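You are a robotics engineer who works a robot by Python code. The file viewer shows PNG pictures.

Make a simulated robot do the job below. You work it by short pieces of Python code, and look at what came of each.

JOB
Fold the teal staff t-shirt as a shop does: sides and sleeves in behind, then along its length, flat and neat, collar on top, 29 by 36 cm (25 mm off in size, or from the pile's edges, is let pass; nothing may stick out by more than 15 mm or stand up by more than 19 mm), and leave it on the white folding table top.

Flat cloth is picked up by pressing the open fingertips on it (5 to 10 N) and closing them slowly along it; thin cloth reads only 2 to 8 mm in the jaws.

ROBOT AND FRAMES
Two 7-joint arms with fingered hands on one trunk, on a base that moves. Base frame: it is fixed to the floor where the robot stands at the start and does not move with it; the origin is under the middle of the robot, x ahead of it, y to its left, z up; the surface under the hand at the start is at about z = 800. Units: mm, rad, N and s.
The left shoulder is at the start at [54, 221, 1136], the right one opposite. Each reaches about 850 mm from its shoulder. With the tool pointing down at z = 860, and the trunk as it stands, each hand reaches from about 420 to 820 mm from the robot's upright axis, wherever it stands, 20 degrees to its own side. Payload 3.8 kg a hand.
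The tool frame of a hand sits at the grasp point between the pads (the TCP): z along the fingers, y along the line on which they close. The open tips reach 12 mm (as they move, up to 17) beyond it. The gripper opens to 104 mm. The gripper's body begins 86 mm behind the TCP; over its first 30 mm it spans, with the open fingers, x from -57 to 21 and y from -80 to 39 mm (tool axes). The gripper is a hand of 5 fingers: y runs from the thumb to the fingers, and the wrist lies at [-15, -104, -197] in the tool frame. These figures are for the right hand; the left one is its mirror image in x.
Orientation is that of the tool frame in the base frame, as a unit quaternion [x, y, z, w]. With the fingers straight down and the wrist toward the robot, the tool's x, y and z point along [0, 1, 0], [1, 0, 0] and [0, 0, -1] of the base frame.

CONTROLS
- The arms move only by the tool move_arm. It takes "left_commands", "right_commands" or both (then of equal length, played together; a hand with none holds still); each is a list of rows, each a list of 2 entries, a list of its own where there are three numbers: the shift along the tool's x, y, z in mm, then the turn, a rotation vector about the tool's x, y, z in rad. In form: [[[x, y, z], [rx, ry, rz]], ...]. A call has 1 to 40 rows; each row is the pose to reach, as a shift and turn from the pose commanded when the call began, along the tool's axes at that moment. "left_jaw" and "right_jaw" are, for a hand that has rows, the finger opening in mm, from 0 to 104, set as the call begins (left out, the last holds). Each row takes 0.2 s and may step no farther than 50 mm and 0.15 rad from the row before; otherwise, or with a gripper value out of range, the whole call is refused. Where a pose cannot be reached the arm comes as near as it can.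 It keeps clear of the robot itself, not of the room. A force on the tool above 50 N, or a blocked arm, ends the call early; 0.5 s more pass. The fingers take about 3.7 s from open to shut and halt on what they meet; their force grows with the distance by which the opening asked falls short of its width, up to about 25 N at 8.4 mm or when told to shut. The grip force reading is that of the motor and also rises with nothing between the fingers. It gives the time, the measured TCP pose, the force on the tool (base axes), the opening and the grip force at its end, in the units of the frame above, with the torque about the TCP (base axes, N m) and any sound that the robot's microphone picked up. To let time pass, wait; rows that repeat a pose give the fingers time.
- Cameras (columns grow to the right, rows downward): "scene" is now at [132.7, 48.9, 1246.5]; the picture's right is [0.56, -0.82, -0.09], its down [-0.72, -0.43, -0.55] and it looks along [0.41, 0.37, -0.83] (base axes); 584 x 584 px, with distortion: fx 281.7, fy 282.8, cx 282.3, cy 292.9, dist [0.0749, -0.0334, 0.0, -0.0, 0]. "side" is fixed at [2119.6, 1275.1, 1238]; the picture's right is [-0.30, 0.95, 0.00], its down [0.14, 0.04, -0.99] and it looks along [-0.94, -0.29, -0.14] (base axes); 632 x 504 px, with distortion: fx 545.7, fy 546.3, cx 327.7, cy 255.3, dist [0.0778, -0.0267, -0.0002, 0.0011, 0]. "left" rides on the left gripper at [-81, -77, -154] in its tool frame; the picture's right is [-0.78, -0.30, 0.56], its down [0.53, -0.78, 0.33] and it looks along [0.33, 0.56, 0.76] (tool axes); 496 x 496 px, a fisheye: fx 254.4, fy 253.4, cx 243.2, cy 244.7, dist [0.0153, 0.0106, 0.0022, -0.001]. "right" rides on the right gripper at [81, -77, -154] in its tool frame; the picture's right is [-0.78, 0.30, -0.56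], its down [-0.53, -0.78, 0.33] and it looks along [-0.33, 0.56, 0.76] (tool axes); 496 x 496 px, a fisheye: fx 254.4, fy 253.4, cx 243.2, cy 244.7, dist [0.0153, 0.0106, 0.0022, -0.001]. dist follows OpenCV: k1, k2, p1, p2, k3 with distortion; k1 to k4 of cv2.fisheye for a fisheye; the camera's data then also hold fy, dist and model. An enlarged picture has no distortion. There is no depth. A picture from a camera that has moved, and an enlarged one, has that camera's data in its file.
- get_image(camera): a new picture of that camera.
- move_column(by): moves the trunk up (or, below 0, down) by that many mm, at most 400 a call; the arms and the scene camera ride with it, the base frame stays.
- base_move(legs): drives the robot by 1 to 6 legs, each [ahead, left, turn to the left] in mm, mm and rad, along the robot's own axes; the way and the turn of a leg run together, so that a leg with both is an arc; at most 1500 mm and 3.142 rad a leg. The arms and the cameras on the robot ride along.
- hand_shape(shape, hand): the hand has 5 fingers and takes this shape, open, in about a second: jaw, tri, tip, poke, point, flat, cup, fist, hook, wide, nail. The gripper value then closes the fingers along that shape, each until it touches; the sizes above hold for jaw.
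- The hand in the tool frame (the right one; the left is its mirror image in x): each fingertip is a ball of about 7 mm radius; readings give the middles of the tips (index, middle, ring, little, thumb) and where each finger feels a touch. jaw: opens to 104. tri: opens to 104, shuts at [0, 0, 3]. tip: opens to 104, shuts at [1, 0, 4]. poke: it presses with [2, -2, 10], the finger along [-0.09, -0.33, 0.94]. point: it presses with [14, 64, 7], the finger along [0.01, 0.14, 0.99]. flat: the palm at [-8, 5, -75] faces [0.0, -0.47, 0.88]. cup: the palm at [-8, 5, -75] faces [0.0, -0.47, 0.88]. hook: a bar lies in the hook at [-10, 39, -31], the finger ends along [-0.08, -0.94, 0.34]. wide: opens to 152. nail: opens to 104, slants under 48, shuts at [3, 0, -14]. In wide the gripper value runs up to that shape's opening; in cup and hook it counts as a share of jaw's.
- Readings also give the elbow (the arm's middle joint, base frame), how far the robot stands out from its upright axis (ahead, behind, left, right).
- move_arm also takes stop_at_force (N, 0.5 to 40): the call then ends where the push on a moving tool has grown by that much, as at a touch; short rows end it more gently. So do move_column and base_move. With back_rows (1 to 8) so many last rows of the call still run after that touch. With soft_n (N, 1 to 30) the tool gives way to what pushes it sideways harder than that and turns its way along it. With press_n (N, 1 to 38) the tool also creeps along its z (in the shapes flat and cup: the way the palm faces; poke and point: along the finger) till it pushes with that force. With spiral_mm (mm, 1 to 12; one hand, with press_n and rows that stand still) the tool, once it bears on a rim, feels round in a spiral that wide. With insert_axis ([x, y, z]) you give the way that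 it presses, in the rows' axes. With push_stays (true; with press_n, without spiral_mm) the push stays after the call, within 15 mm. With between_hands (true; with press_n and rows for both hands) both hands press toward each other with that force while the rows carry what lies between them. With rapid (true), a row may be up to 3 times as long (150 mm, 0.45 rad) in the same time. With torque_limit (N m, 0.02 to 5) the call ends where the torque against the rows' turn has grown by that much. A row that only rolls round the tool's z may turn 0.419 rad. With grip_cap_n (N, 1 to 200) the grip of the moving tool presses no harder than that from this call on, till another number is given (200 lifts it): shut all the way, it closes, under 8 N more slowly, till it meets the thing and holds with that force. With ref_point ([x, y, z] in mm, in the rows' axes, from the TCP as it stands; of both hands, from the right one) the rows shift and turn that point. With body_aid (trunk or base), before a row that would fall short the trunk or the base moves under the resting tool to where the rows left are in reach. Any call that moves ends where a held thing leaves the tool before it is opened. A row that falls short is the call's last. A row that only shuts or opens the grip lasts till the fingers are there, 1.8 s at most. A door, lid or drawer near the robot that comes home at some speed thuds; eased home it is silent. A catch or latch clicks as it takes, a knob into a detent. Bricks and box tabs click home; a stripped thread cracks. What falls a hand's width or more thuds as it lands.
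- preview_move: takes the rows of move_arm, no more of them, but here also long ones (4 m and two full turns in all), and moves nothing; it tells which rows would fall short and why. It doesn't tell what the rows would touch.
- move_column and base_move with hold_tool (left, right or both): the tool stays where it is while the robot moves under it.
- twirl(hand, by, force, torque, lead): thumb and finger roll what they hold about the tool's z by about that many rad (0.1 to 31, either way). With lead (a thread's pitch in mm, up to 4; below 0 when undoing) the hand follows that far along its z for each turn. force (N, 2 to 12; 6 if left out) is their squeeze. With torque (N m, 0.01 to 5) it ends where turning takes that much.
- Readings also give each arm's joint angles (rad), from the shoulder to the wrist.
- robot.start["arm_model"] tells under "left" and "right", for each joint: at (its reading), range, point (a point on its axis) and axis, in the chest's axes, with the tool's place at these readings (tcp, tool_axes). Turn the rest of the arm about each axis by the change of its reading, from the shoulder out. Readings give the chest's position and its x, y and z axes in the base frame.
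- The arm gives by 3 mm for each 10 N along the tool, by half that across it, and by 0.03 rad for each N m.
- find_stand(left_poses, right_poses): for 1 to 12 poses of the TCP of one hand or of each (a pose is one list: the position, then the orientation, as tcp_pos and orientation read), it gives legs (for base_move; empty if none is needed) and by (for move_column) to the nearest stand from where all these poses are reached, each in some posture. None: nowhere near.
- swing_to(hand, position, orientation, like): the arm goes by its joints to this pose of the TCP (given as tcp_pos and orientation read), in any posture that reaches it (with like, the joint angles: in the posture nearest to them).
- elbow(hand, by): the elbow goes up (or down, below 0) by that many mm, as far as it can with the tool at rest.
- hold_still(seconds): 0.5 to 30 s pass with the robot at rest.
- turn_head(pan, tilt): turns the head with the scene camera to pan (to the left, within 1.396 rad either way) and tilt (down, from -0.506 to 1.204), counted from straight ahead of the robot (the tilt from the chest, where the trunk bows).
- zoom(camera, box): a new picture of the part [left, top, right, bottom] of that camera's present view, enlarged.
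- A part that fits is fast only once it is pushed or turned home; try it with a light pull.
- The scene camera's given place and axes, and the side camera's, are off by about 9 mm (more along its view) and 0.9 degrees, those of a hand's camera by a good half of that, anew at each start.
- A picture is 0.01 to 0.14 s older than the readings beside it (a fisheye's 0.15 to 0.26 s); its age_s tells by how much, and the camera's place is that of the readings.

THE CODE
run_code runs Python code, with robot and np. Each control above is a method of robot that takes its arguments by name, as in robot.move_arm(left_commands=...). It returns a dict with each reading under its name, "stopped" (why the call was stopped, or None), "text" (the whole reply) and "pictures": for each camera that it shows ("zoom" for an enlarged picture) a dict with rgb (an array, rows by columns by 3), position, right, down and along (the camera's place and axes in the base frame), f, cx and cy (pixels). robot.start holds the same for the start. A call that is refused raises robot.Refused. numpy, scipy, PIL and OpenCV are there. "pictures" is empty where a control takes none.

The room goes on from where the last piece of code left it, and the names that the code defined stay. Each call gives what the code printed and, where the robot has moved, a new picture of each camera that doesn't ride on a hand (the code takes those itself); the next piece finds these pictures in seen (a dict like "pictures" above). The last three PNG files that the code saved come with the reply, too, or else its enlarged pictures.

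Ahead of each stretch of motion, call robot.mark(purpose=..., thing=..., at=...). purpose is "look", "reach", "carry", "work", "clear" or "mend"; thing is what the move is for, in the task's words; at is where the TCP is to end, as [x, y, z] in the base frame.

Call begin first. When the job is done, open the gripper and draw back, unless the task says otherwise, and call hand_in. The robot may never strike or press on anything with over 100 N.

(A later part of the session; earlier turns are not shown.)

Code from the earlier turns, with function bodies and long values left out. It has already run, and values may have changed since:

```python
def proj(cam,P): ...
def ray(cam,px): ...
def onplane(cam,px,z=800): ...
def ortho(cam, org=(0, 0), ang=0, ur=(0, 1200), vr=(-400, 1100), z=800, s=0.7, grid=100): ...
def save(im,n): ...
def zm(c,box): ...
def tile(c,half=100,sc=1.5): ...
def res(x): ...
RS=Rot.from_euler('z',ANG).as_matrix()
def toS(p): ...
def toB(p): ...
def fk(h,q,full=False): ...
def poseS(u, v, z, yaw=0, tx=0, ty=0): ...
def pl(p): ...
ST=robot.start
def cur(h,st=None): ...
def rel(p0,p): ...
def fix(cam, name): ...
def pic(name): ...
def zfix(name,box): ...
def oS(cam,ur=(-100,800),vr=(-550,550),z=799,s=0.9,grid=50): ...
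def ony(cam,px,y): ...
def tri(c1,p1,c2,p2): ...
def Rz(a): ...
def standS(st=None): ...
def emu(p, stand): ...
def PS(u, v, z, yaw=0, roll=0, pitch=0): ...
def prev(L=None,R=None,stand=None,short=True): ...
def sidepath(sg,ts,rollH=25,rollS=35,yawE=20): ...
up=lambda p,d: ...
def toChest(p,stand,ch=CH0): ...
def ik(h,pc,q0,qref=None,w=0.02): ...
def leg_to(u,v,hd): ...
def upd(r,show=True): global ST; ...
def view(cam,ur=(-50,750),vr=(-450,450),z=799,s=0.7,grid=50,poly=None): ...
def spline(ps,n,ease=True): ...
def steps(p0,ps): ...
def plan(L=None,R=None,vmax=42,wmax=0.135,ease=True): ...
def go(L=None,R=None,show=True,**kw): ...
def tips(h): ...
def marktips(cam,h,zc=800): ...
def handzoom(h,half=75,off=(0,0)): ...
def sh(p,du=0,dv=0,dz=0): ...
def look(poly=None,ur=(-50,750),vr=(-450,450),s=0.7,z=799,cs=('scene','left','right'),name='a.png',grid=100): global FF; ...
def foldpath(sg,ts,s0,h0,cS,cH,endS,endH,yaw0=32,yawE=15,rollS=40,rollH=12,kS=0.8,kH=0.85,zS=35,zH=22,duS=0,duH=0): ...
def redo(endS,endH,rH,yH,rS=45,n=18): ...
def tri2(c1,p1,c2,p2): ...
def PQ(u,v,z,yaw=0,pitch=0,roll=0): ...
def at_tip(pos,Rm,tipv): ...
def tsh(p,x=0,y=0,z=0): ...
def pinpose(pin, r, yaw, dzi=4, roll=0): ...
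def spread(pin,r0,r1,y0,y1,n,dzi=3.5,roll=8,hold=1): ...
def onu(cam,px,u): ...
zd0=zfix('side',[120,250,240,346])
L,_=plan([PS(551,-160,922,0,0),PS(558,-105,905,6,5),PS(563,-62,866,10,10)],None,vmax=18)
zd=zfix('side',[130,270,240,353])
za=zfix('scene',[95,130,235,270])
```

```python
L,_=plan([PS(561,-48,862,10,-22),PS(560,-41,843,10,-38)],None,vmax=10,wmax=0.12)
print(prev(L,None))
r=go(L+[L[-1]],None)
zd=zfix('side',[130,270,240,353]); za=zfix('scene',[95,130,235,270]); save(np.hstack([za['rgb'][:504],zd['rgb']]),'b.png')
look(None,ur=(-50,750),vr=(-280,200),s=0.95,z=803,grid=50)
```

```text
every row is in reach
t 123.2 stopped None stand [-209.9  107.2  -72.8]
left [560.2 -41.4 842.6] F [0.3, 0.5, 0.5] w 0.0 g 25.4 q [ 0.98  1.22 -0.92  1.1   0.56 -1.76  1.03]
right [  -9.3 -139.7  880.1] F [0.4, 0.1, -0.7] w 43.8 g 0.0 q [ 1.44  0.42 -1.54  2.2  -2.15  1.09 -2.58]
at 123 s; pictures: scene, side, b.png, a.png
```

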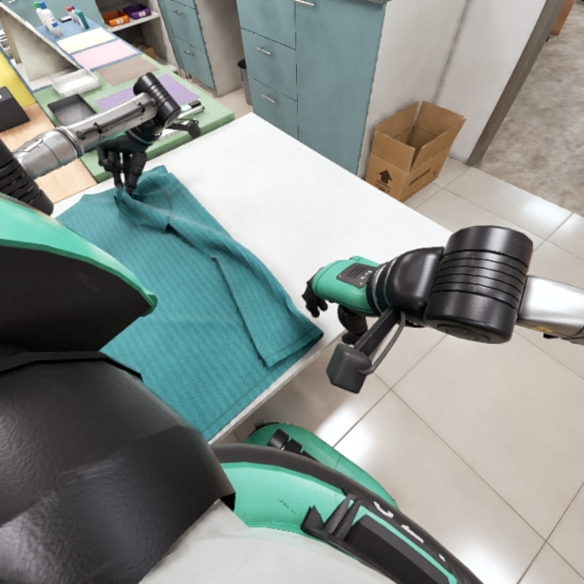

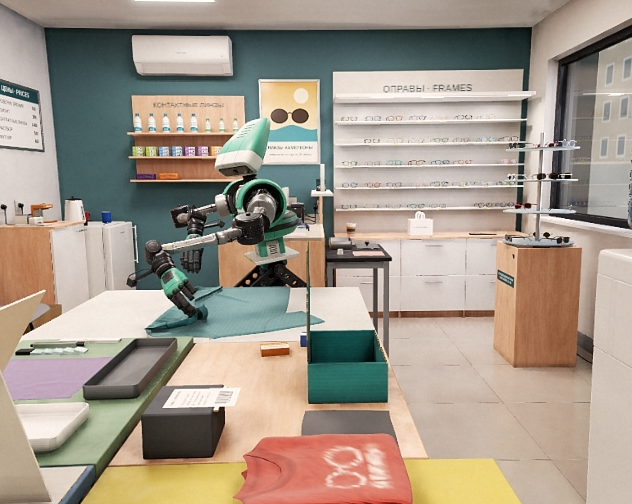

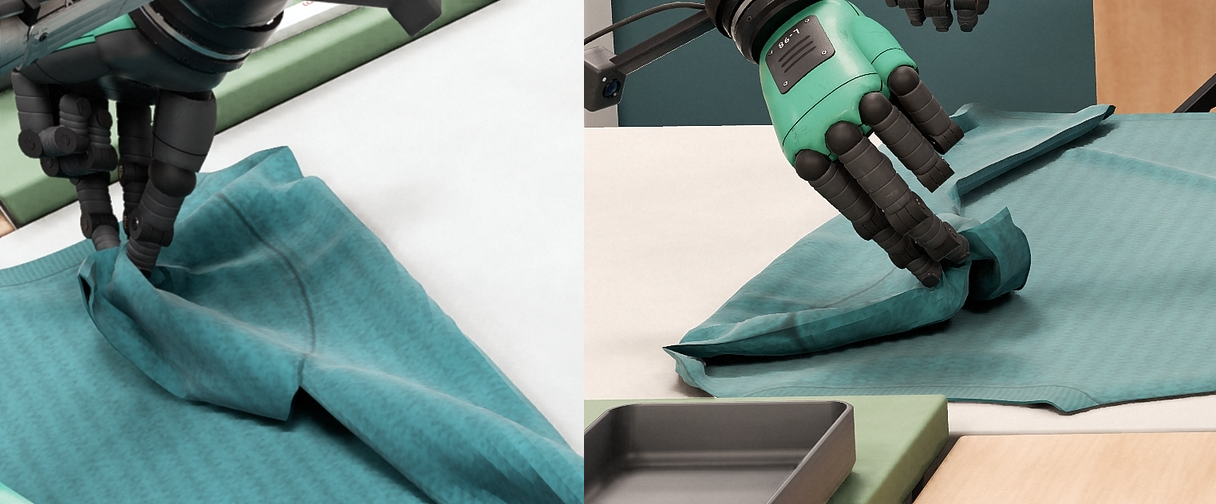

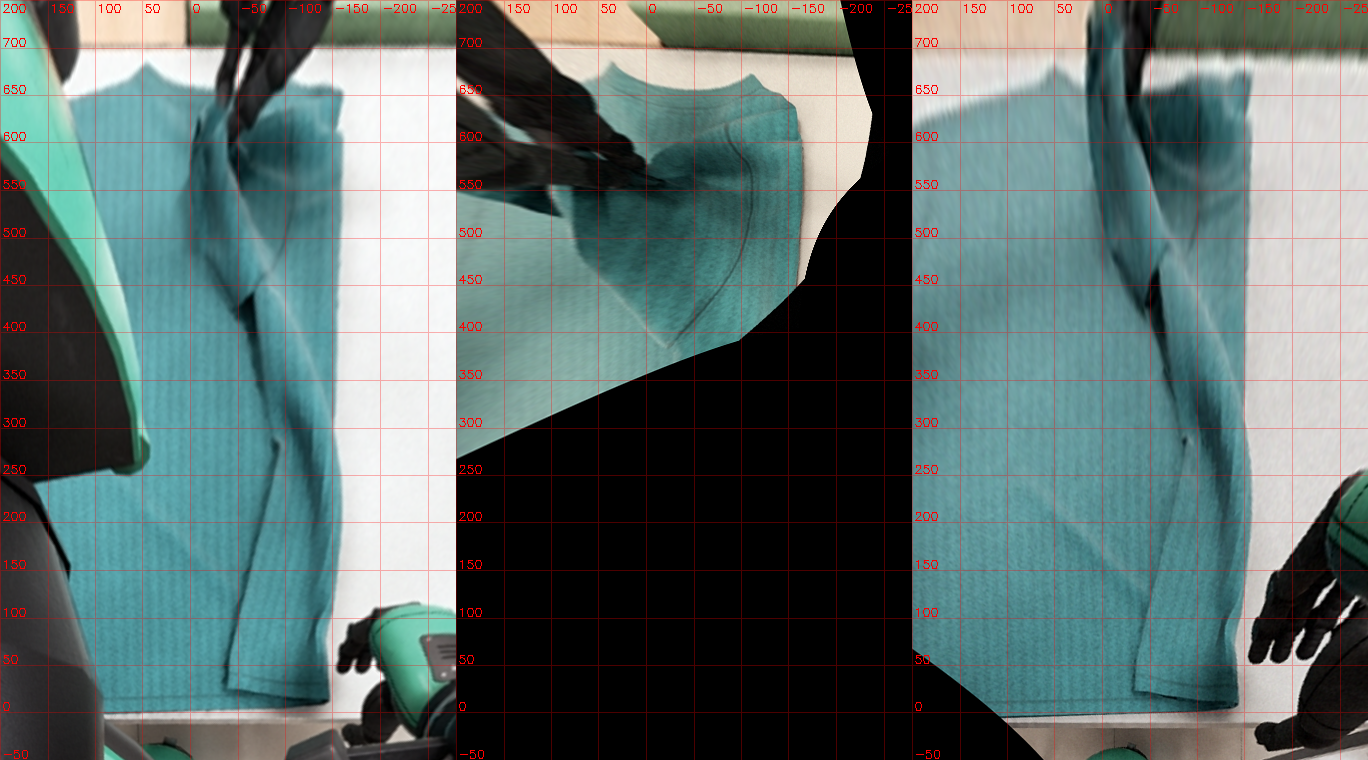

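```python
p=cur('left')
robot.mark(purpose='clear',thing="t-shirt's right sleeve",at=list(map(float,toB([545,-95,895]))))
L=[p,p,sh(p,0,-2,1)]+spline([sh(p,0,-2,1),PS(555,-65,862,14,-28),PS(535,-100,890,25,-5)],7)
r=go(L+[L[-1]],None,left_jaw=36)
zd=zfix('side',[135,275,245,358]); za=zfix('scene',[95,140,275,320]); save(np.hstack([za['rgb'][:504],zd['rgb']]),'b.png')
look(None,ur=(-50,750),vr=(-280,200),s=0.95,z=803,grid=50)
zl=zfix('left',[120,150,400,480]); zb=zfix('right',[190,30,330,200]); save(np.hstack([zl['rgb'],zb['rgb']]),'c.png')
```

```text
t 126.4 stopped None stand [-209.9  107.2  -72.8]
left [ 534.8 -100.   890.8] F [0.2, 0.0, 0.1] w 36.0 g 0.0 q [ 0.94  1.44 -0.82  1.44  0.86 -1.66  1.63]
right [  -9.3 -139.9  880. ] F [0.4, 0.1, -0.6] w 43.8 g 0.1 q [ 1.44  0.42 -1.54  2.2  -2.15  1.09 -2.58]
at 126 s; pictures: scene, side, b.png, a.png, c.png
```

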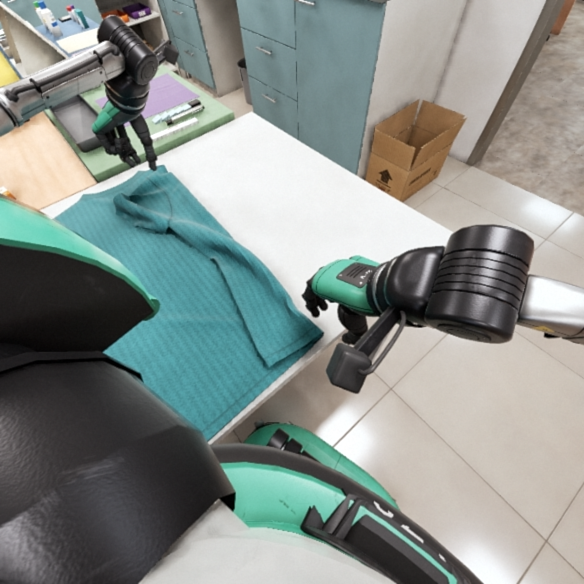

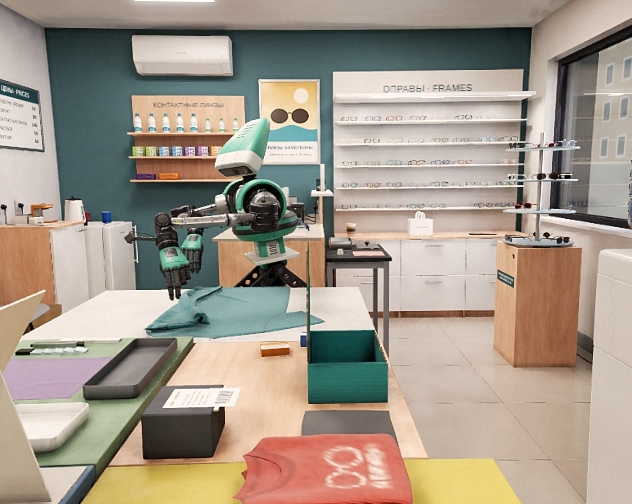

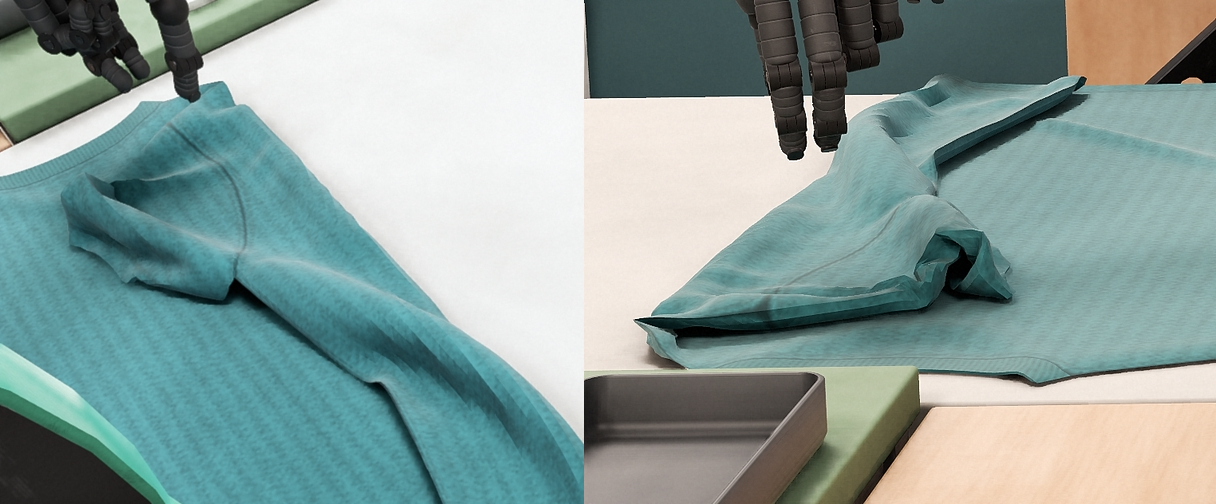

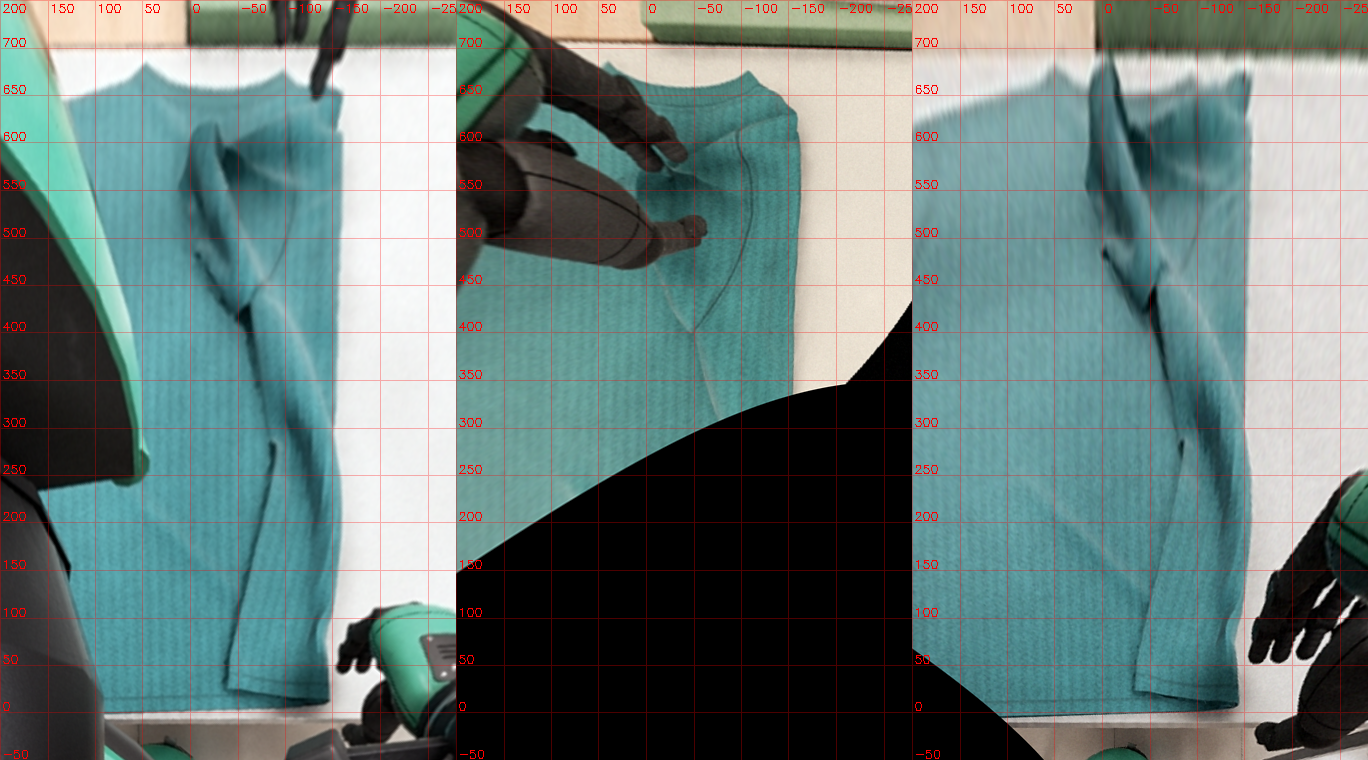

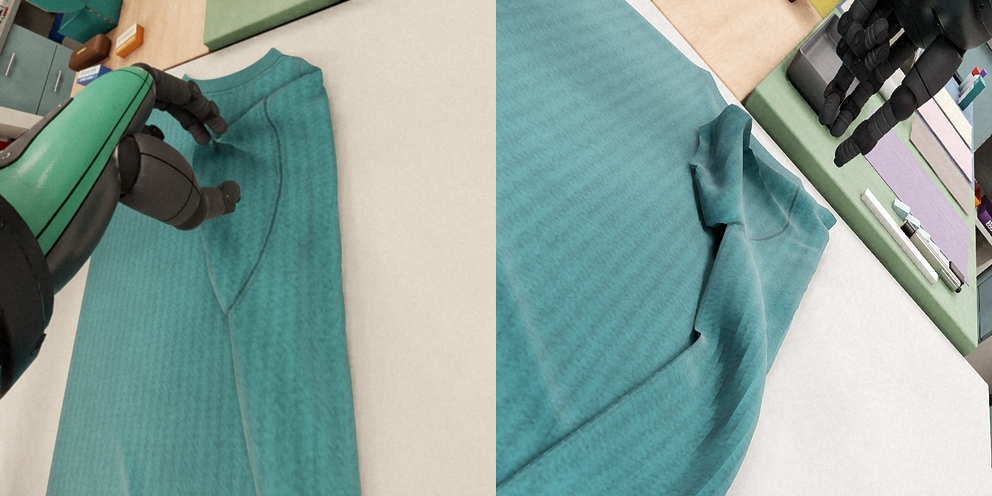

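```python
za=zfix('scene',[105,180,185,250]); zb=zfix('right',[230,55,290,125]); zd=zfix('side',[178,298,228,338])
save(np.hstack([za['rgb'][:496],zb['rgb'],zd['rgb'][:496]]),'a.png')
for yaw,roll in ((90,0),(97,0),(97,10),(105,10),(-83,0)):
    if yaw>0: seq=[up(pinpose(np.array([505,-75,808.]),67,yaw,1,roll),40),pinpose(np.array([505,-75,808.]),67,yaw,1,roll),pinpose(np.array([505,-75,808.]),117,yaw,1,roll)]
    else: seq=[PS(500,-42,850,yaw),PS(500,-42,812,yaw),PS(497,-17,812,yaw)]
    print(yaw,roll,prev(plan(seq[:1])[0]+seq[1:],None)[:200])
```

```text
90 0 every row is in reach
97 0 every row is in reach
97 10 every row is in reach
105 10 every row is in reach
-83 0 every row is in reach
at 126 s; pictures: scene, side, a.png
```

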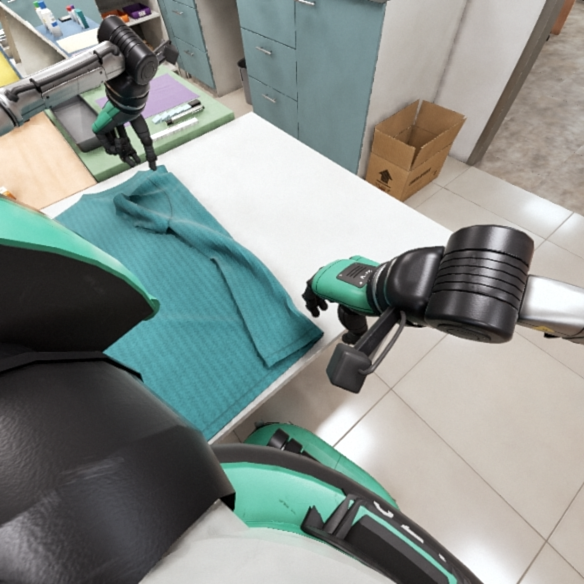

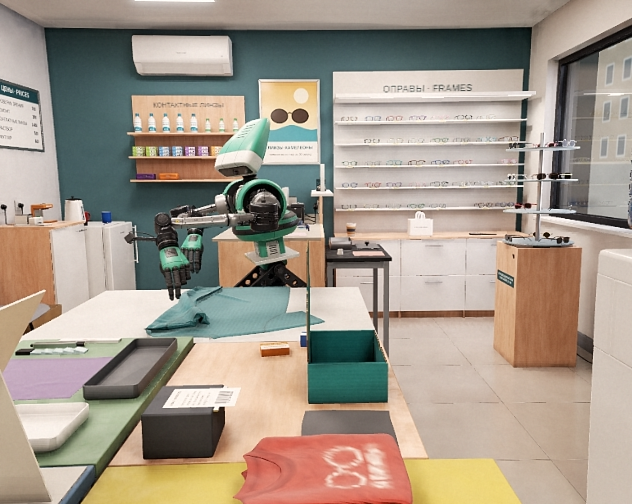

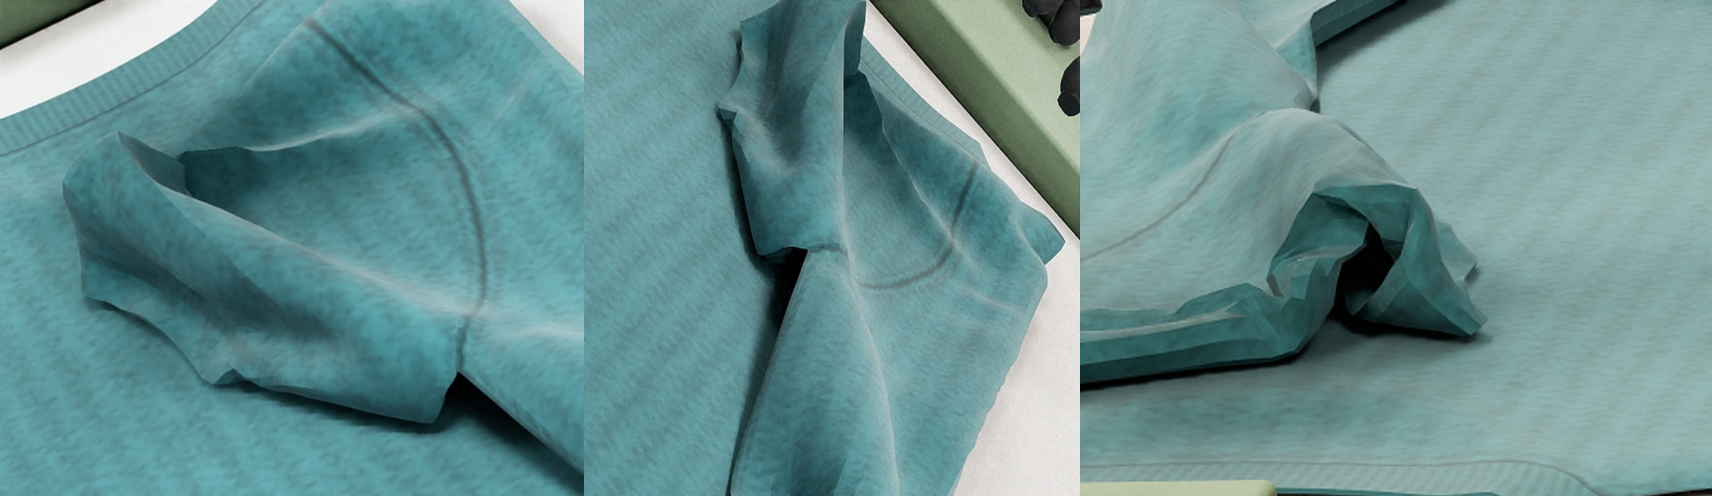

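```python
for px in [(85,295),(150,322),(215,383),(330,405),(435,422)]: print(px,toS(onplane(za,px,804)).round())
print('ridge',[toS(onplane(za,px,836)).round() for px in [(120,135),(200,205),(330,270),(470,310)]])
pin=np.array([508,-72,810.])
p0=pinpose(pin,68,100,1.5,0)
L,_=plan([up(p0,58),up(p0,32)],None,vmax=20,wmax=0.135)
print(len(L),prev(L,None))
robot.mark(purpose='mend',thing="ruck in the t-shirt's right sleeve",at=list(map(float,p0[0])))
r=go(L+[L[-1]],None,left_jaw=53)
print(tips('left')[[0,1,4]])
za=zfix('scene',[100,170,190,260]); zb=zfix('right',[220,35,300,125]); zd=zfix('side',[170,290,235,342])
save(np.hstack([marktips(za,'left',806)[:496],marktips(zb,'left',806),marktips(zd,'left',806)[:496]]),'a.png')
```

```text
(85, 295) [548.  13. 804.]
(150, 322) [520.   1. 804.]
(215, 383) [479.  -3. 804.]
(330, 405) [445. -26. 804.]
(435, 422) [415. -48. 804.]
ridge [array([564., -24., 836.]), array([513., -30., 836.]), array([456., -48., 836.]), array([411., -72., 836.])]
14 every row is in reach
t 129.9 stopped None stand [-209.9  107.2  -72.8]
left [502.  -38.2 845.4] F [0.0, 0.1, 0.3] w 52.5 g 0.1 q [ 1.58  1.3  -1.7   1.03  1.41 -1.95  2.73]
right [  -9.4 -139.7  880.2] F [0.4, 0.2, -0.6] w 43.8 g 0.1 q [ 1.44  0.42 -1.54  2.2  -2.15  1.09 -2.58]
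[[504.8   -3.88 842.4 ]
 [487.15  -6.88 842.97]
 [508.52 -71.2  841.61]]
at 130 s; pictures: scene, side, a.png
```

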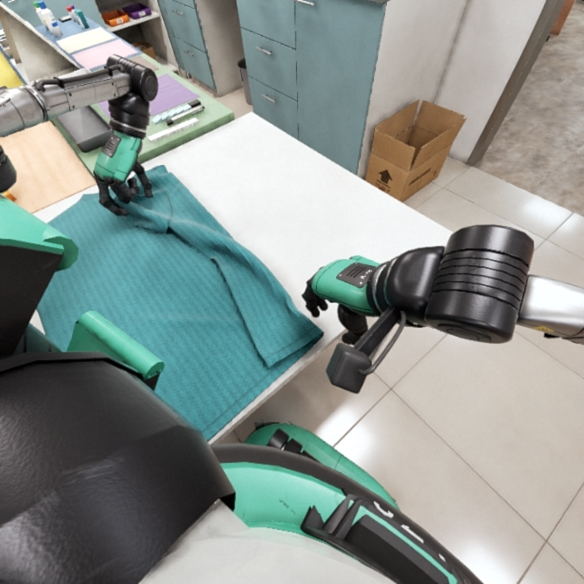

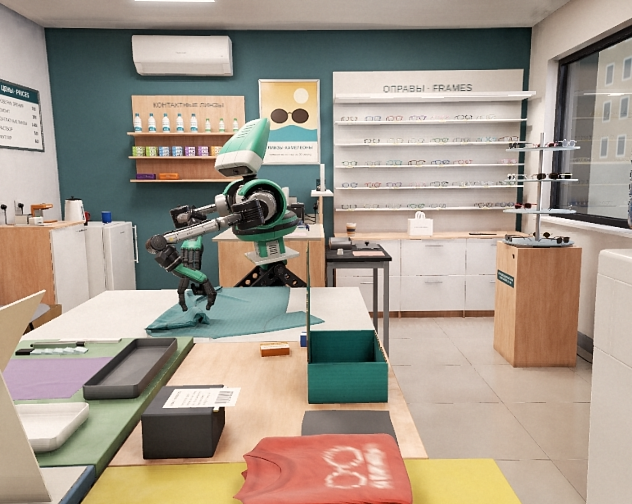

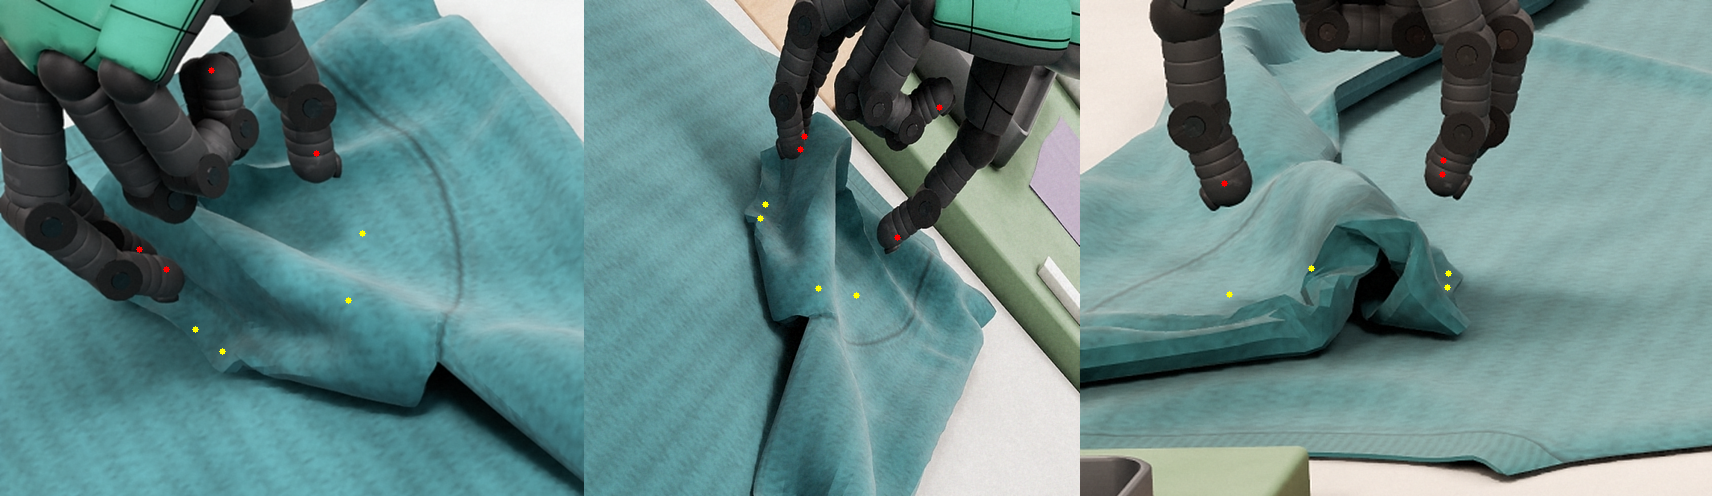

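```python
pin=np.array([510,-78,810.]); p0=pinpose(pin,68,100,1.0,0)
L,_=plan([up(p0,18),p0],None,vmax=12)
r=go(L,None)
r=go([cur('left')]*3,None,press_n=4.5)
print(tips('left')[[0,1,4]],ST['left_moment'])
za=zfix('scene',[100,170,190,260]); zd=zfix('side',[170,290,235,342]); a=np.hstack([za['rgb'][:496],zd['rgb'][:496]])
pin=tips('left')[4].copy()
L=[pinpose(pin,min(117,68+49*(i+2)/9),100,1.2,0) for i in range(9)]+[pinpose(pin,117,100,1.2,0)]
r=go(L,None,left_jaw=103,press_n=4.5)
print(tips('left')[[0,1,4]],ST['left_moment'])
za=zfix('scene',[85,165,195,275]); zd=zfix('side',[160,280,250,352]); zb=zfix('right',[200,30,310,160])
save(a,'a.png'); save(np.hstack([za['rgb'][:496],zb['rgb'],zd['rgb'][:496]]),'b.png')
```

```text
t 131.0 stopped None stand [-209.9  107.2  -72.8]
left [504.7 -45.  813.5] F [0.1, 0.1, 1.0] w 52.5 g 0.1 q [ 1.51  1.24 -1.7   0.96  1.44 -1.87  2.72]
right [  -9.3 -140.   880.1] F [0.5, 0.2, -0.5] w 43.8 g 0.0 q [ 1.44  0.42 -1.54  2.2  -2.15  1.09 -2.58]
t 131.9 stopped None stand [-209.9  107.2  -72.8]
left [504.3 -44.5 812.5] F [0.5, 0.3, 3.3] w 52.5 g 0.0 q [ 1.51  1.24 -1.7   0.96  1.44 -1.87  2.72]
right [  -9.6 -139.9  880.1] F [0.4, 0.2, -0.6] w 43.8 g 0.1 q [ 1.44  0.42 -1.54  2.2  -2.15  1.09 -2.58]
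  > left_mean force: [0.26, 0.17, 1.54]
  > right_mean force: [0.44, 0.2, -0.59]
[[507.29 -10.19 809.09]
 [489.61 -13.04 809.67]
 [509.83 -78.66 808.69]] [-0.05, -0.03, 0.0]
t 134.2 stopped None stand [-209.9  107.2  -72.8]
left [499.3 -21.5 809.7] F [0.8, -0.7, 5.2] w 101.8 g 0.0 q [ 1.49  1.33 -1.69  1.07  1.44 -1.85  2.75]
right [  -9.8 -139.9  880.1] F [0.4, 0.2, -0.8] w 43.8 g 0.0 q [ 1.44  0.42 -1.54  2.2  -2.15  1.09 -2.58]
  > left_mean force: [0.67, -1.1, 4.48]
  > right_mean force: [0.48, 0.24, -0.77]
[[497.86  37.76 807.57]
 [481.06  34.61 806.13]
 [510.23 -79.47 806.04]] [-0.14, -0.04, 0.03]
at 134 s; pictures: scene, side, a.png, b.png
```

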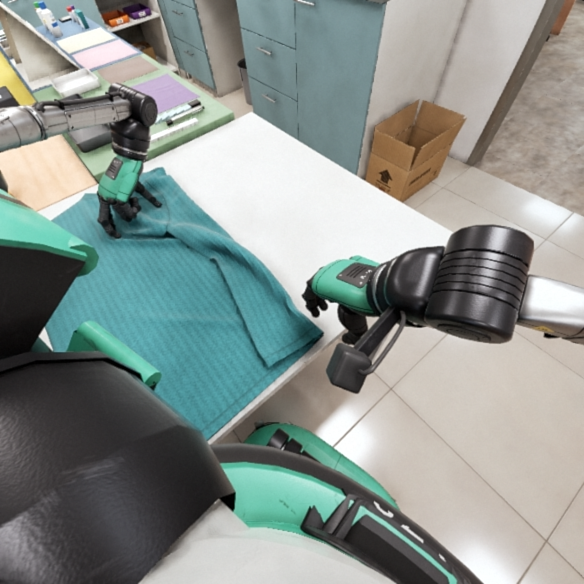

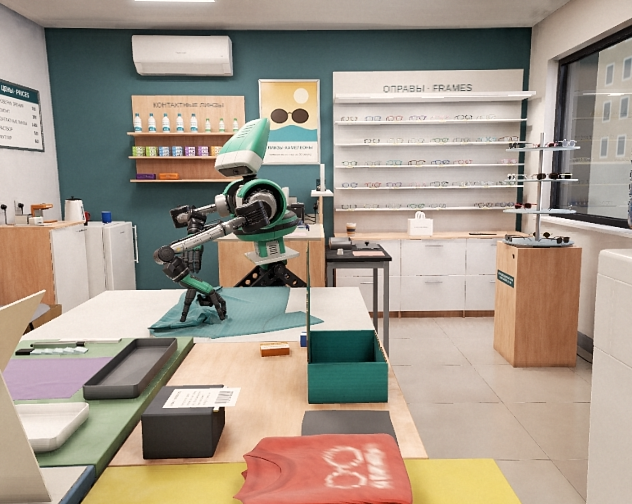

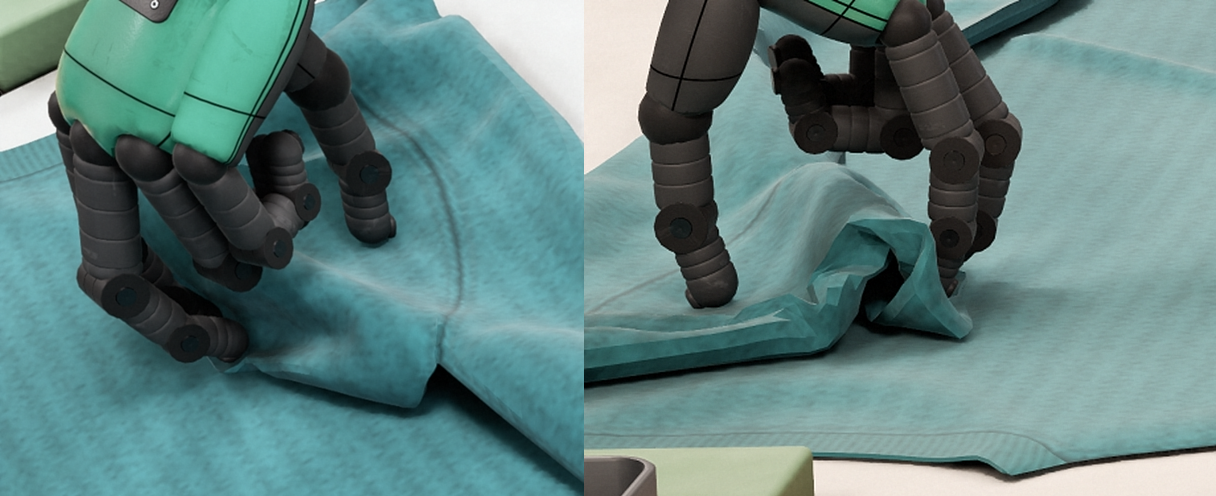

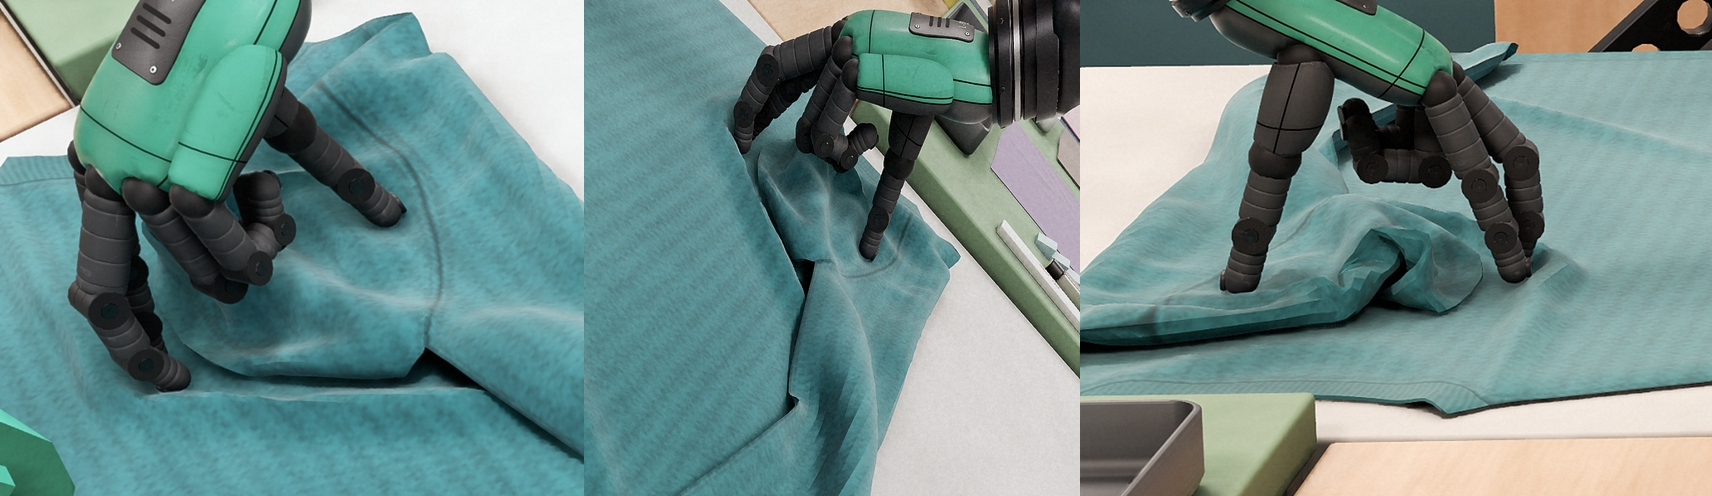

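```python
look(None,ur=(-50,750),vr=(-250,420),s=0.95,z=802,grid=50)
zd=zfix('side',[140,275,345,350]); save(zd['rgb'],'b.png')
save(np.hstack([zm('right',[100,20,340,260])['rgb'],zm('left',[130,100,400,420])['rgb']]),'c.png')
```

```text
at 134 s; pictures: a.png, b.png, c.png
```

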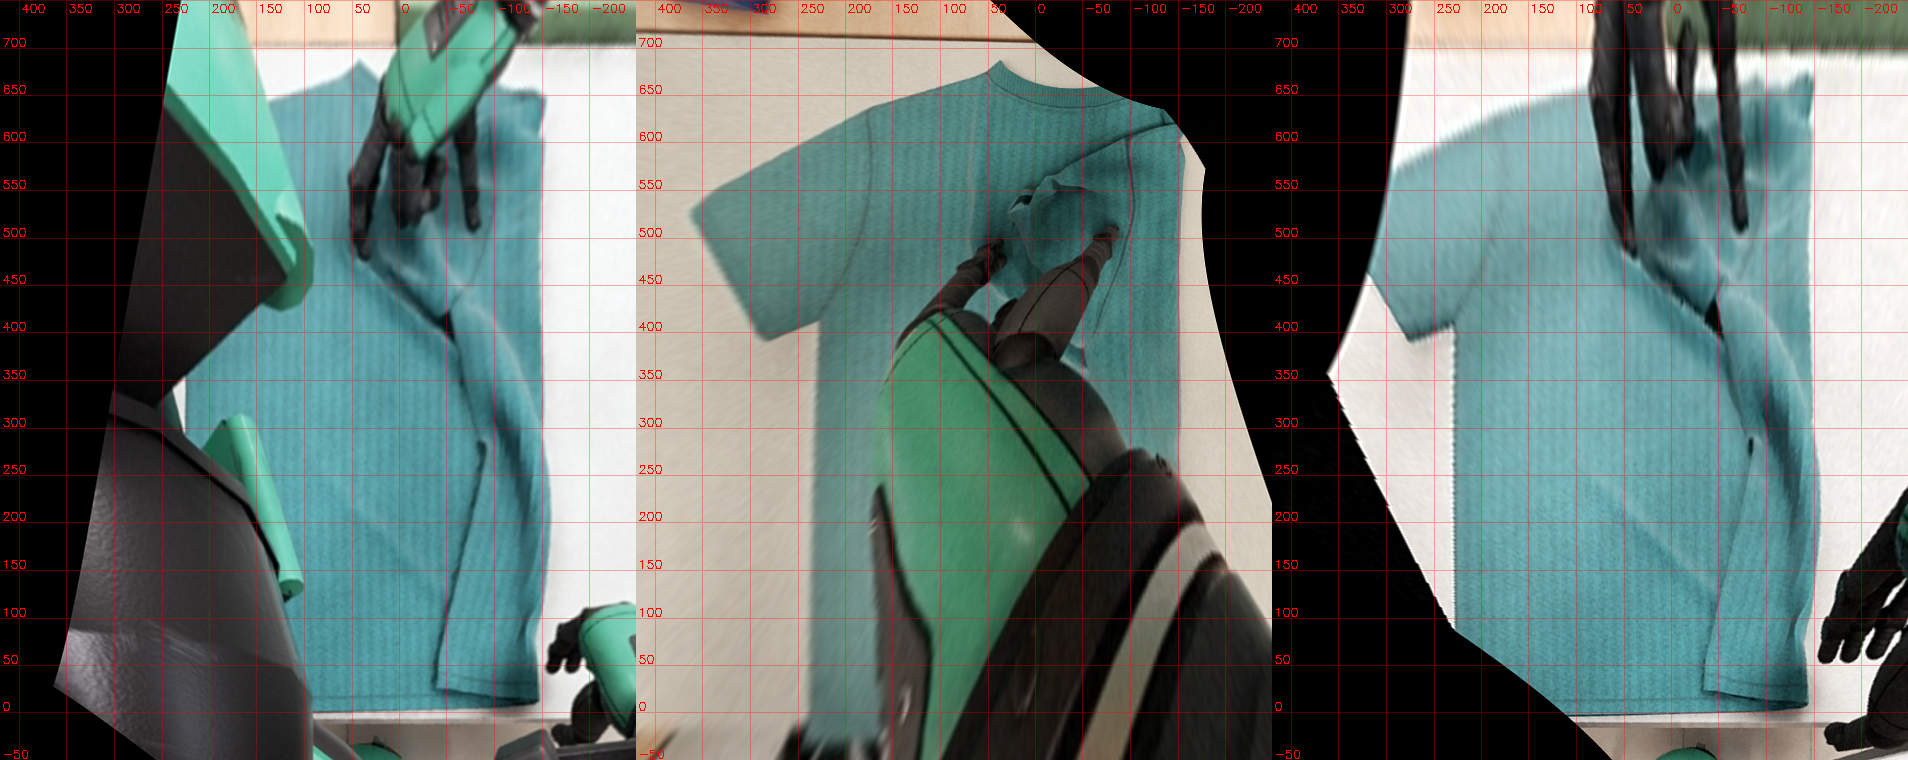

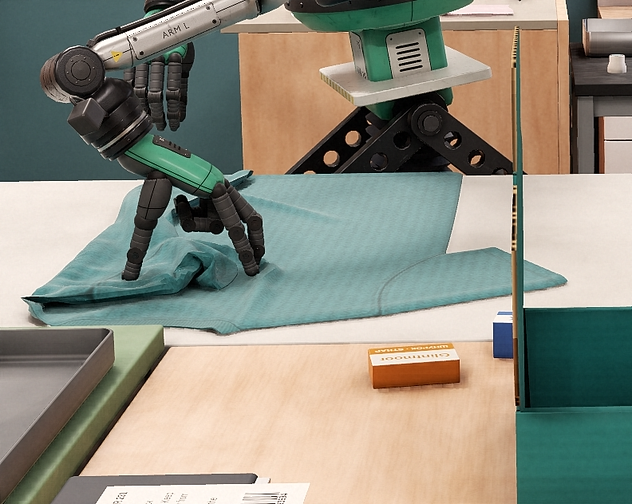

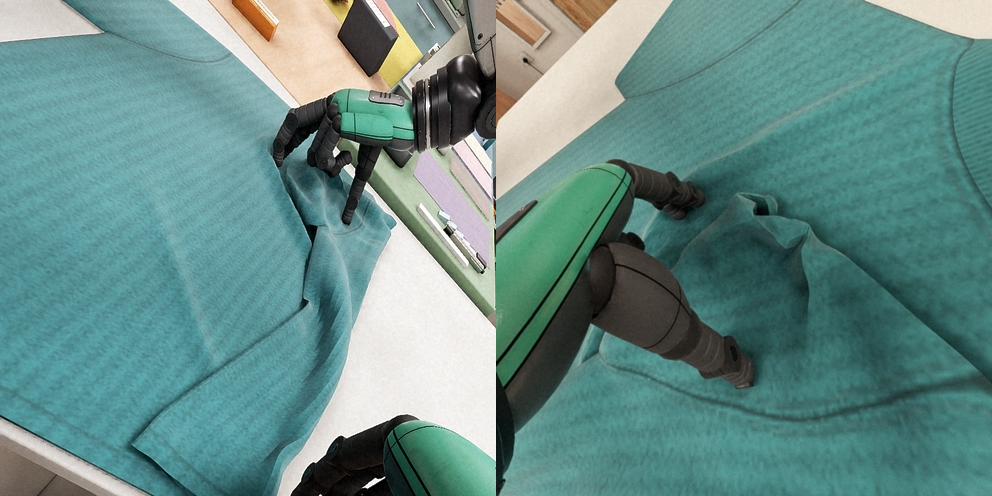

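```python
p=cur('left')
L,_=plan([sh(p,0,0,35),PS(495,-35,880,55,0,10),PS(490,-40,885,5,0,20)],None,vmax=24,wmax=0.14)
print(len(L),prev(L,None))
robot.mark(purpose='mend',thing="ruck in the t-shirt's right sleeve",at=list(map(float,L[-1][0])))
r=go(L,None)
r=upd(robot.hand_shape(shape='flat',hand='left')); print(ST['left_fingertips'])
za=zfix('scene',[85,150,285,350]); zd=zfix('side',[140,240,280,352]); zb=zfix('right',[170,10,340,220])
save(np.hstack([za['rgb'][:496],zb['rgb'],zd['rgb'][:496]]),'b.png')
look(None,ur=(-50,750),vr=(-250,200),s=0.95,z=806,grid=50)
```

```text
17 every row is in reach
t 138.1 stopped None stand [-209.9  107.2  -72.8]
left [490.3 -39.2 883.2] F [-0.2, 0.0, 0.6] w 101.5 g 0.0 q [ 1.52  1.88 -1.72  2.1   0.43 -1.41  1.87]
right [  -9.4 -139.7  880.1] F [0.3, 0.1, -0.7] w 43.8 g 0.0 q [ 1.44  0.42 -1.54  2.2  -2.15  1.09 -2.58]
t 139.0 stopped None stand [-209.9  107.2  -72.8]
left [490.6 -39.6 883.3] F [-0.5, 0.3, 0.4] w 0.0 g 0.1 q [ 1.52  1.88 -1.72  2.09  0.43 -1.41  1.87]
right [  -9.4 -139.8  880.1] F [0.4, 0.1, -0.8] w 43.8 g 0.0 q [ 1.44  0.42 -1.54  2.2  -2.15  1.09 -2.58]
[[-11.2, 91.4, -17.5], [10.5, 102.2, -14.7], [32.0, 93.4, -18.6], [56.3, 65.9, -27.2], [-47.7, 52.9, -45.6]]
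at 139 s; pictures: scene, side, b.png, a.png
```

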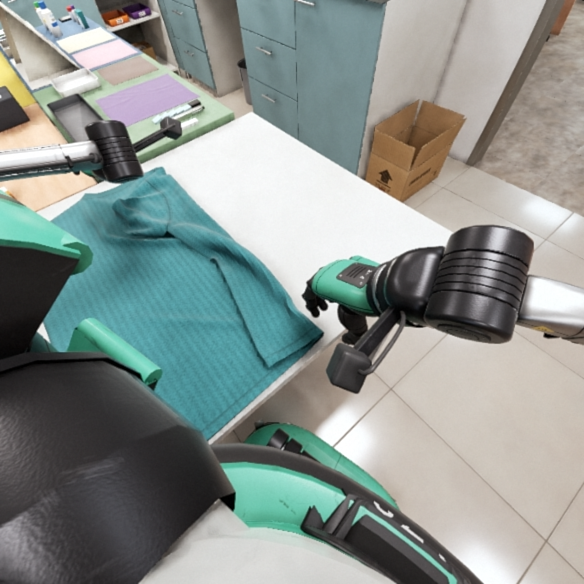

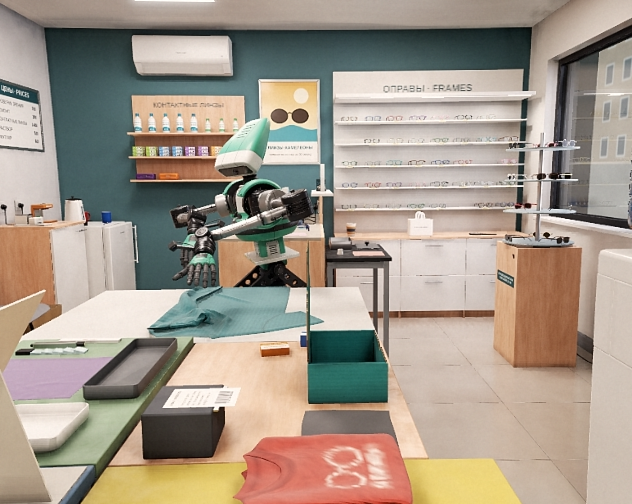

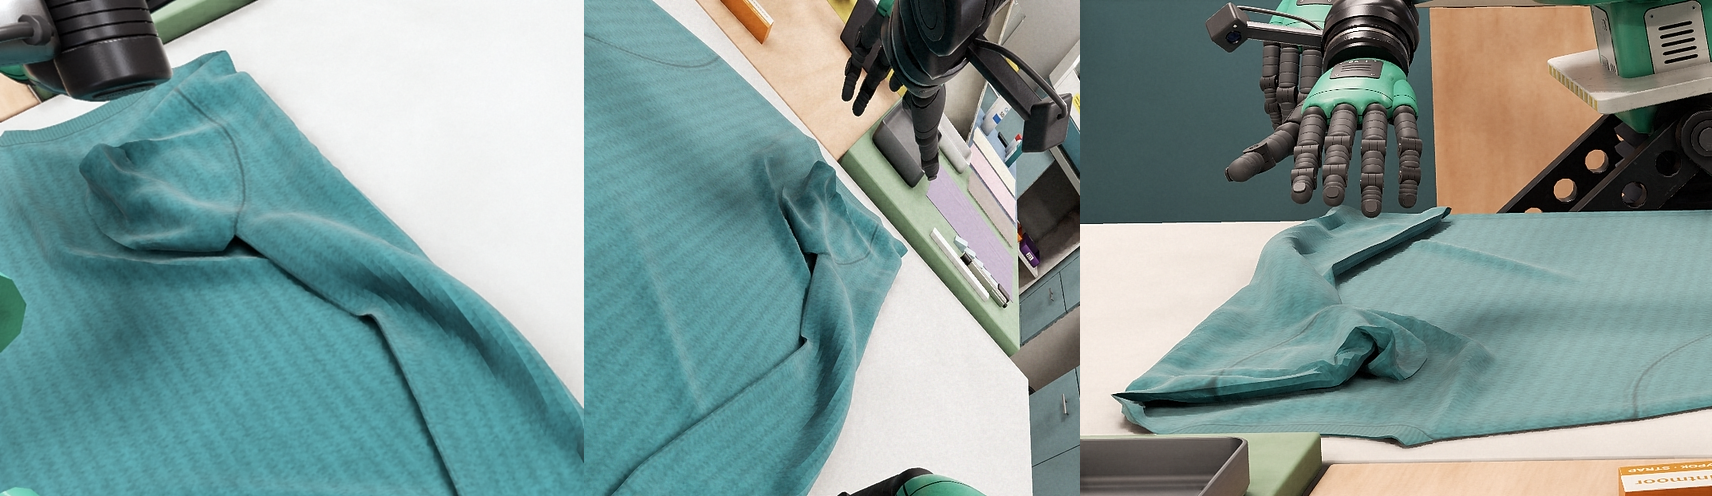

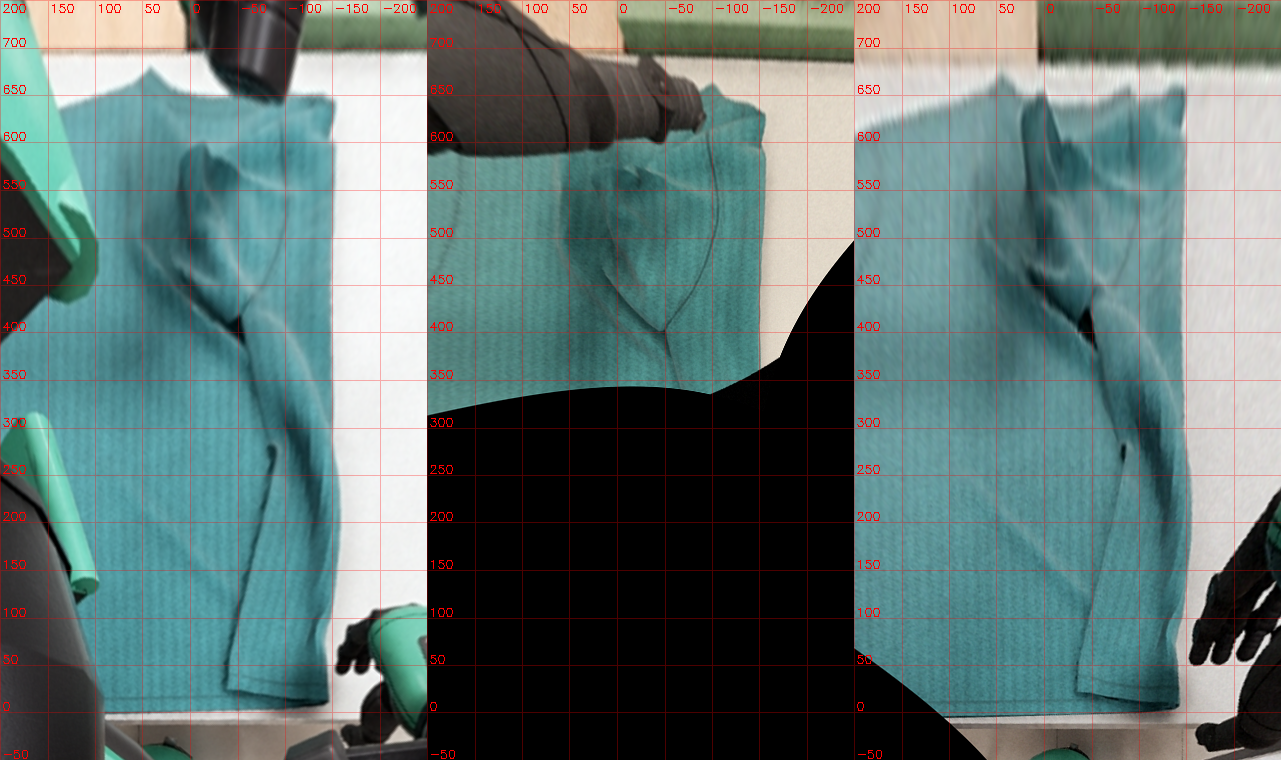

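```python
def patpose(h,u,v,z,yaw,pitch=27,roll=None):
    # middle fingertip centre at (u,v,z)
    sx=1 if h=='left' else -1
    roll=-3*sx if roll is None else roll
    return at_tip([u,v,z],PQ(0,0,0,yaw,pitch,roll)[1],[10.5*sx,102.2,-14.7])
def clear_cam(h,p):
    sx=1 if h=='left' else -1
    return toS(p[0]+p[1]@np.array([-81*sx,-77,-154.])).round(),toS(p[0]+p[1]@np.array([15*sx,-104,-197.])).round()
pp=patpose('left',578,-12,818,8,26); print(clear_cam('left',pp))
L,_=plan([up(pp,45),pp],None,vmax=26)
print(prev(L,None))
r=go(L,None)
r=go([cur('left')]*5,None,press_n=8)
print(tips('left'),toS(ST['left_elbow']))
zd=zfix('side',[140,270,250,358]); a=zd['rgb']
p=cur('left')
r=go(spline([p,sh(p,-10,0,25),sh(p,-45,-5,48)],5)+[sh(p,-45,-5,48)]*2,None)
zd=zfix('side',[140,270,250,358]); save(np.hstack([a,zd['rgb']]),'a.png')
za=zfix('scene',[85,150,215,280]); save(za['rgb'],'b.png')
```

```text
(array([ 374., -140.,  860.]), array([316., -54., 891.]))
every row is in reach
t 140.8 stopped None stand [-209.9  107.2  -72.8]
left [494.4 -33.4 758.2] F [-0.5, 0.5, 0.8] w 95.9 g 0.1 q [ 1.32  1.57 -1.92  1.84  0.27 -1.43  2.27]
right [  -9.3 -139.9  880. ] F [0.5, 0.0, -0.8] w 43.8 g 0.1 q [ 1.44  0.42 -1.54  2.2  -2.15  1.09 -2.58]
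t 142.3 stopped None stand [-209.9  107.2  -72.8]
left [493.8 -32.1 747.3] F [-0.6, 0.5, 1.7] w 0.0 g 0.0 q [ 1.3   1.55 -1.93  1.81  0.27 -1.42  2.3 ]
right [  -9.4 -139.8  880.1] F [0.4, 0.1, -0.7] w 43.8 g 0.1 q [ 1.44  0.42 -1.54  2.2  -2.15  1.09 -2.58]
  > left_mean force: [-0.43, 0.53, 1.07]
  > right_mean force: [0.36, 0.1, -0.71]
[[572.9  -34.73 810.66]
 [579.13 -10.78 809.93]
 [565.18   8.34 812.78]
 [537.53  27.2  815.35]
 [531.07 -70.63 812.36]] [ 303.91  182.79 1112.  ]
t 144.0 stopped None stand [-209.9  107.2  -72.8]
left [448.9 -37.5 795.2] F [-0.5, 0.5, 0.8] w 0.0 g 0.0 q [ 1.32  1.64 -1.86  2.05  0.28 -1.6   2.23]
right [  -9.3 -139.7  880.1] F [0.4, 0.1, -0.7] w 43.8 g 0.1 q [ 1.44  0.42 -1.54  2.2  -2.15  1.09 -2.58]
  > left_mean force: [-0.69, 0.4, 0.86]
  > right_mean force: [0.41, 0.08, -0.68]
at 144 s; pictures: scene, side, a.png, b.png
```

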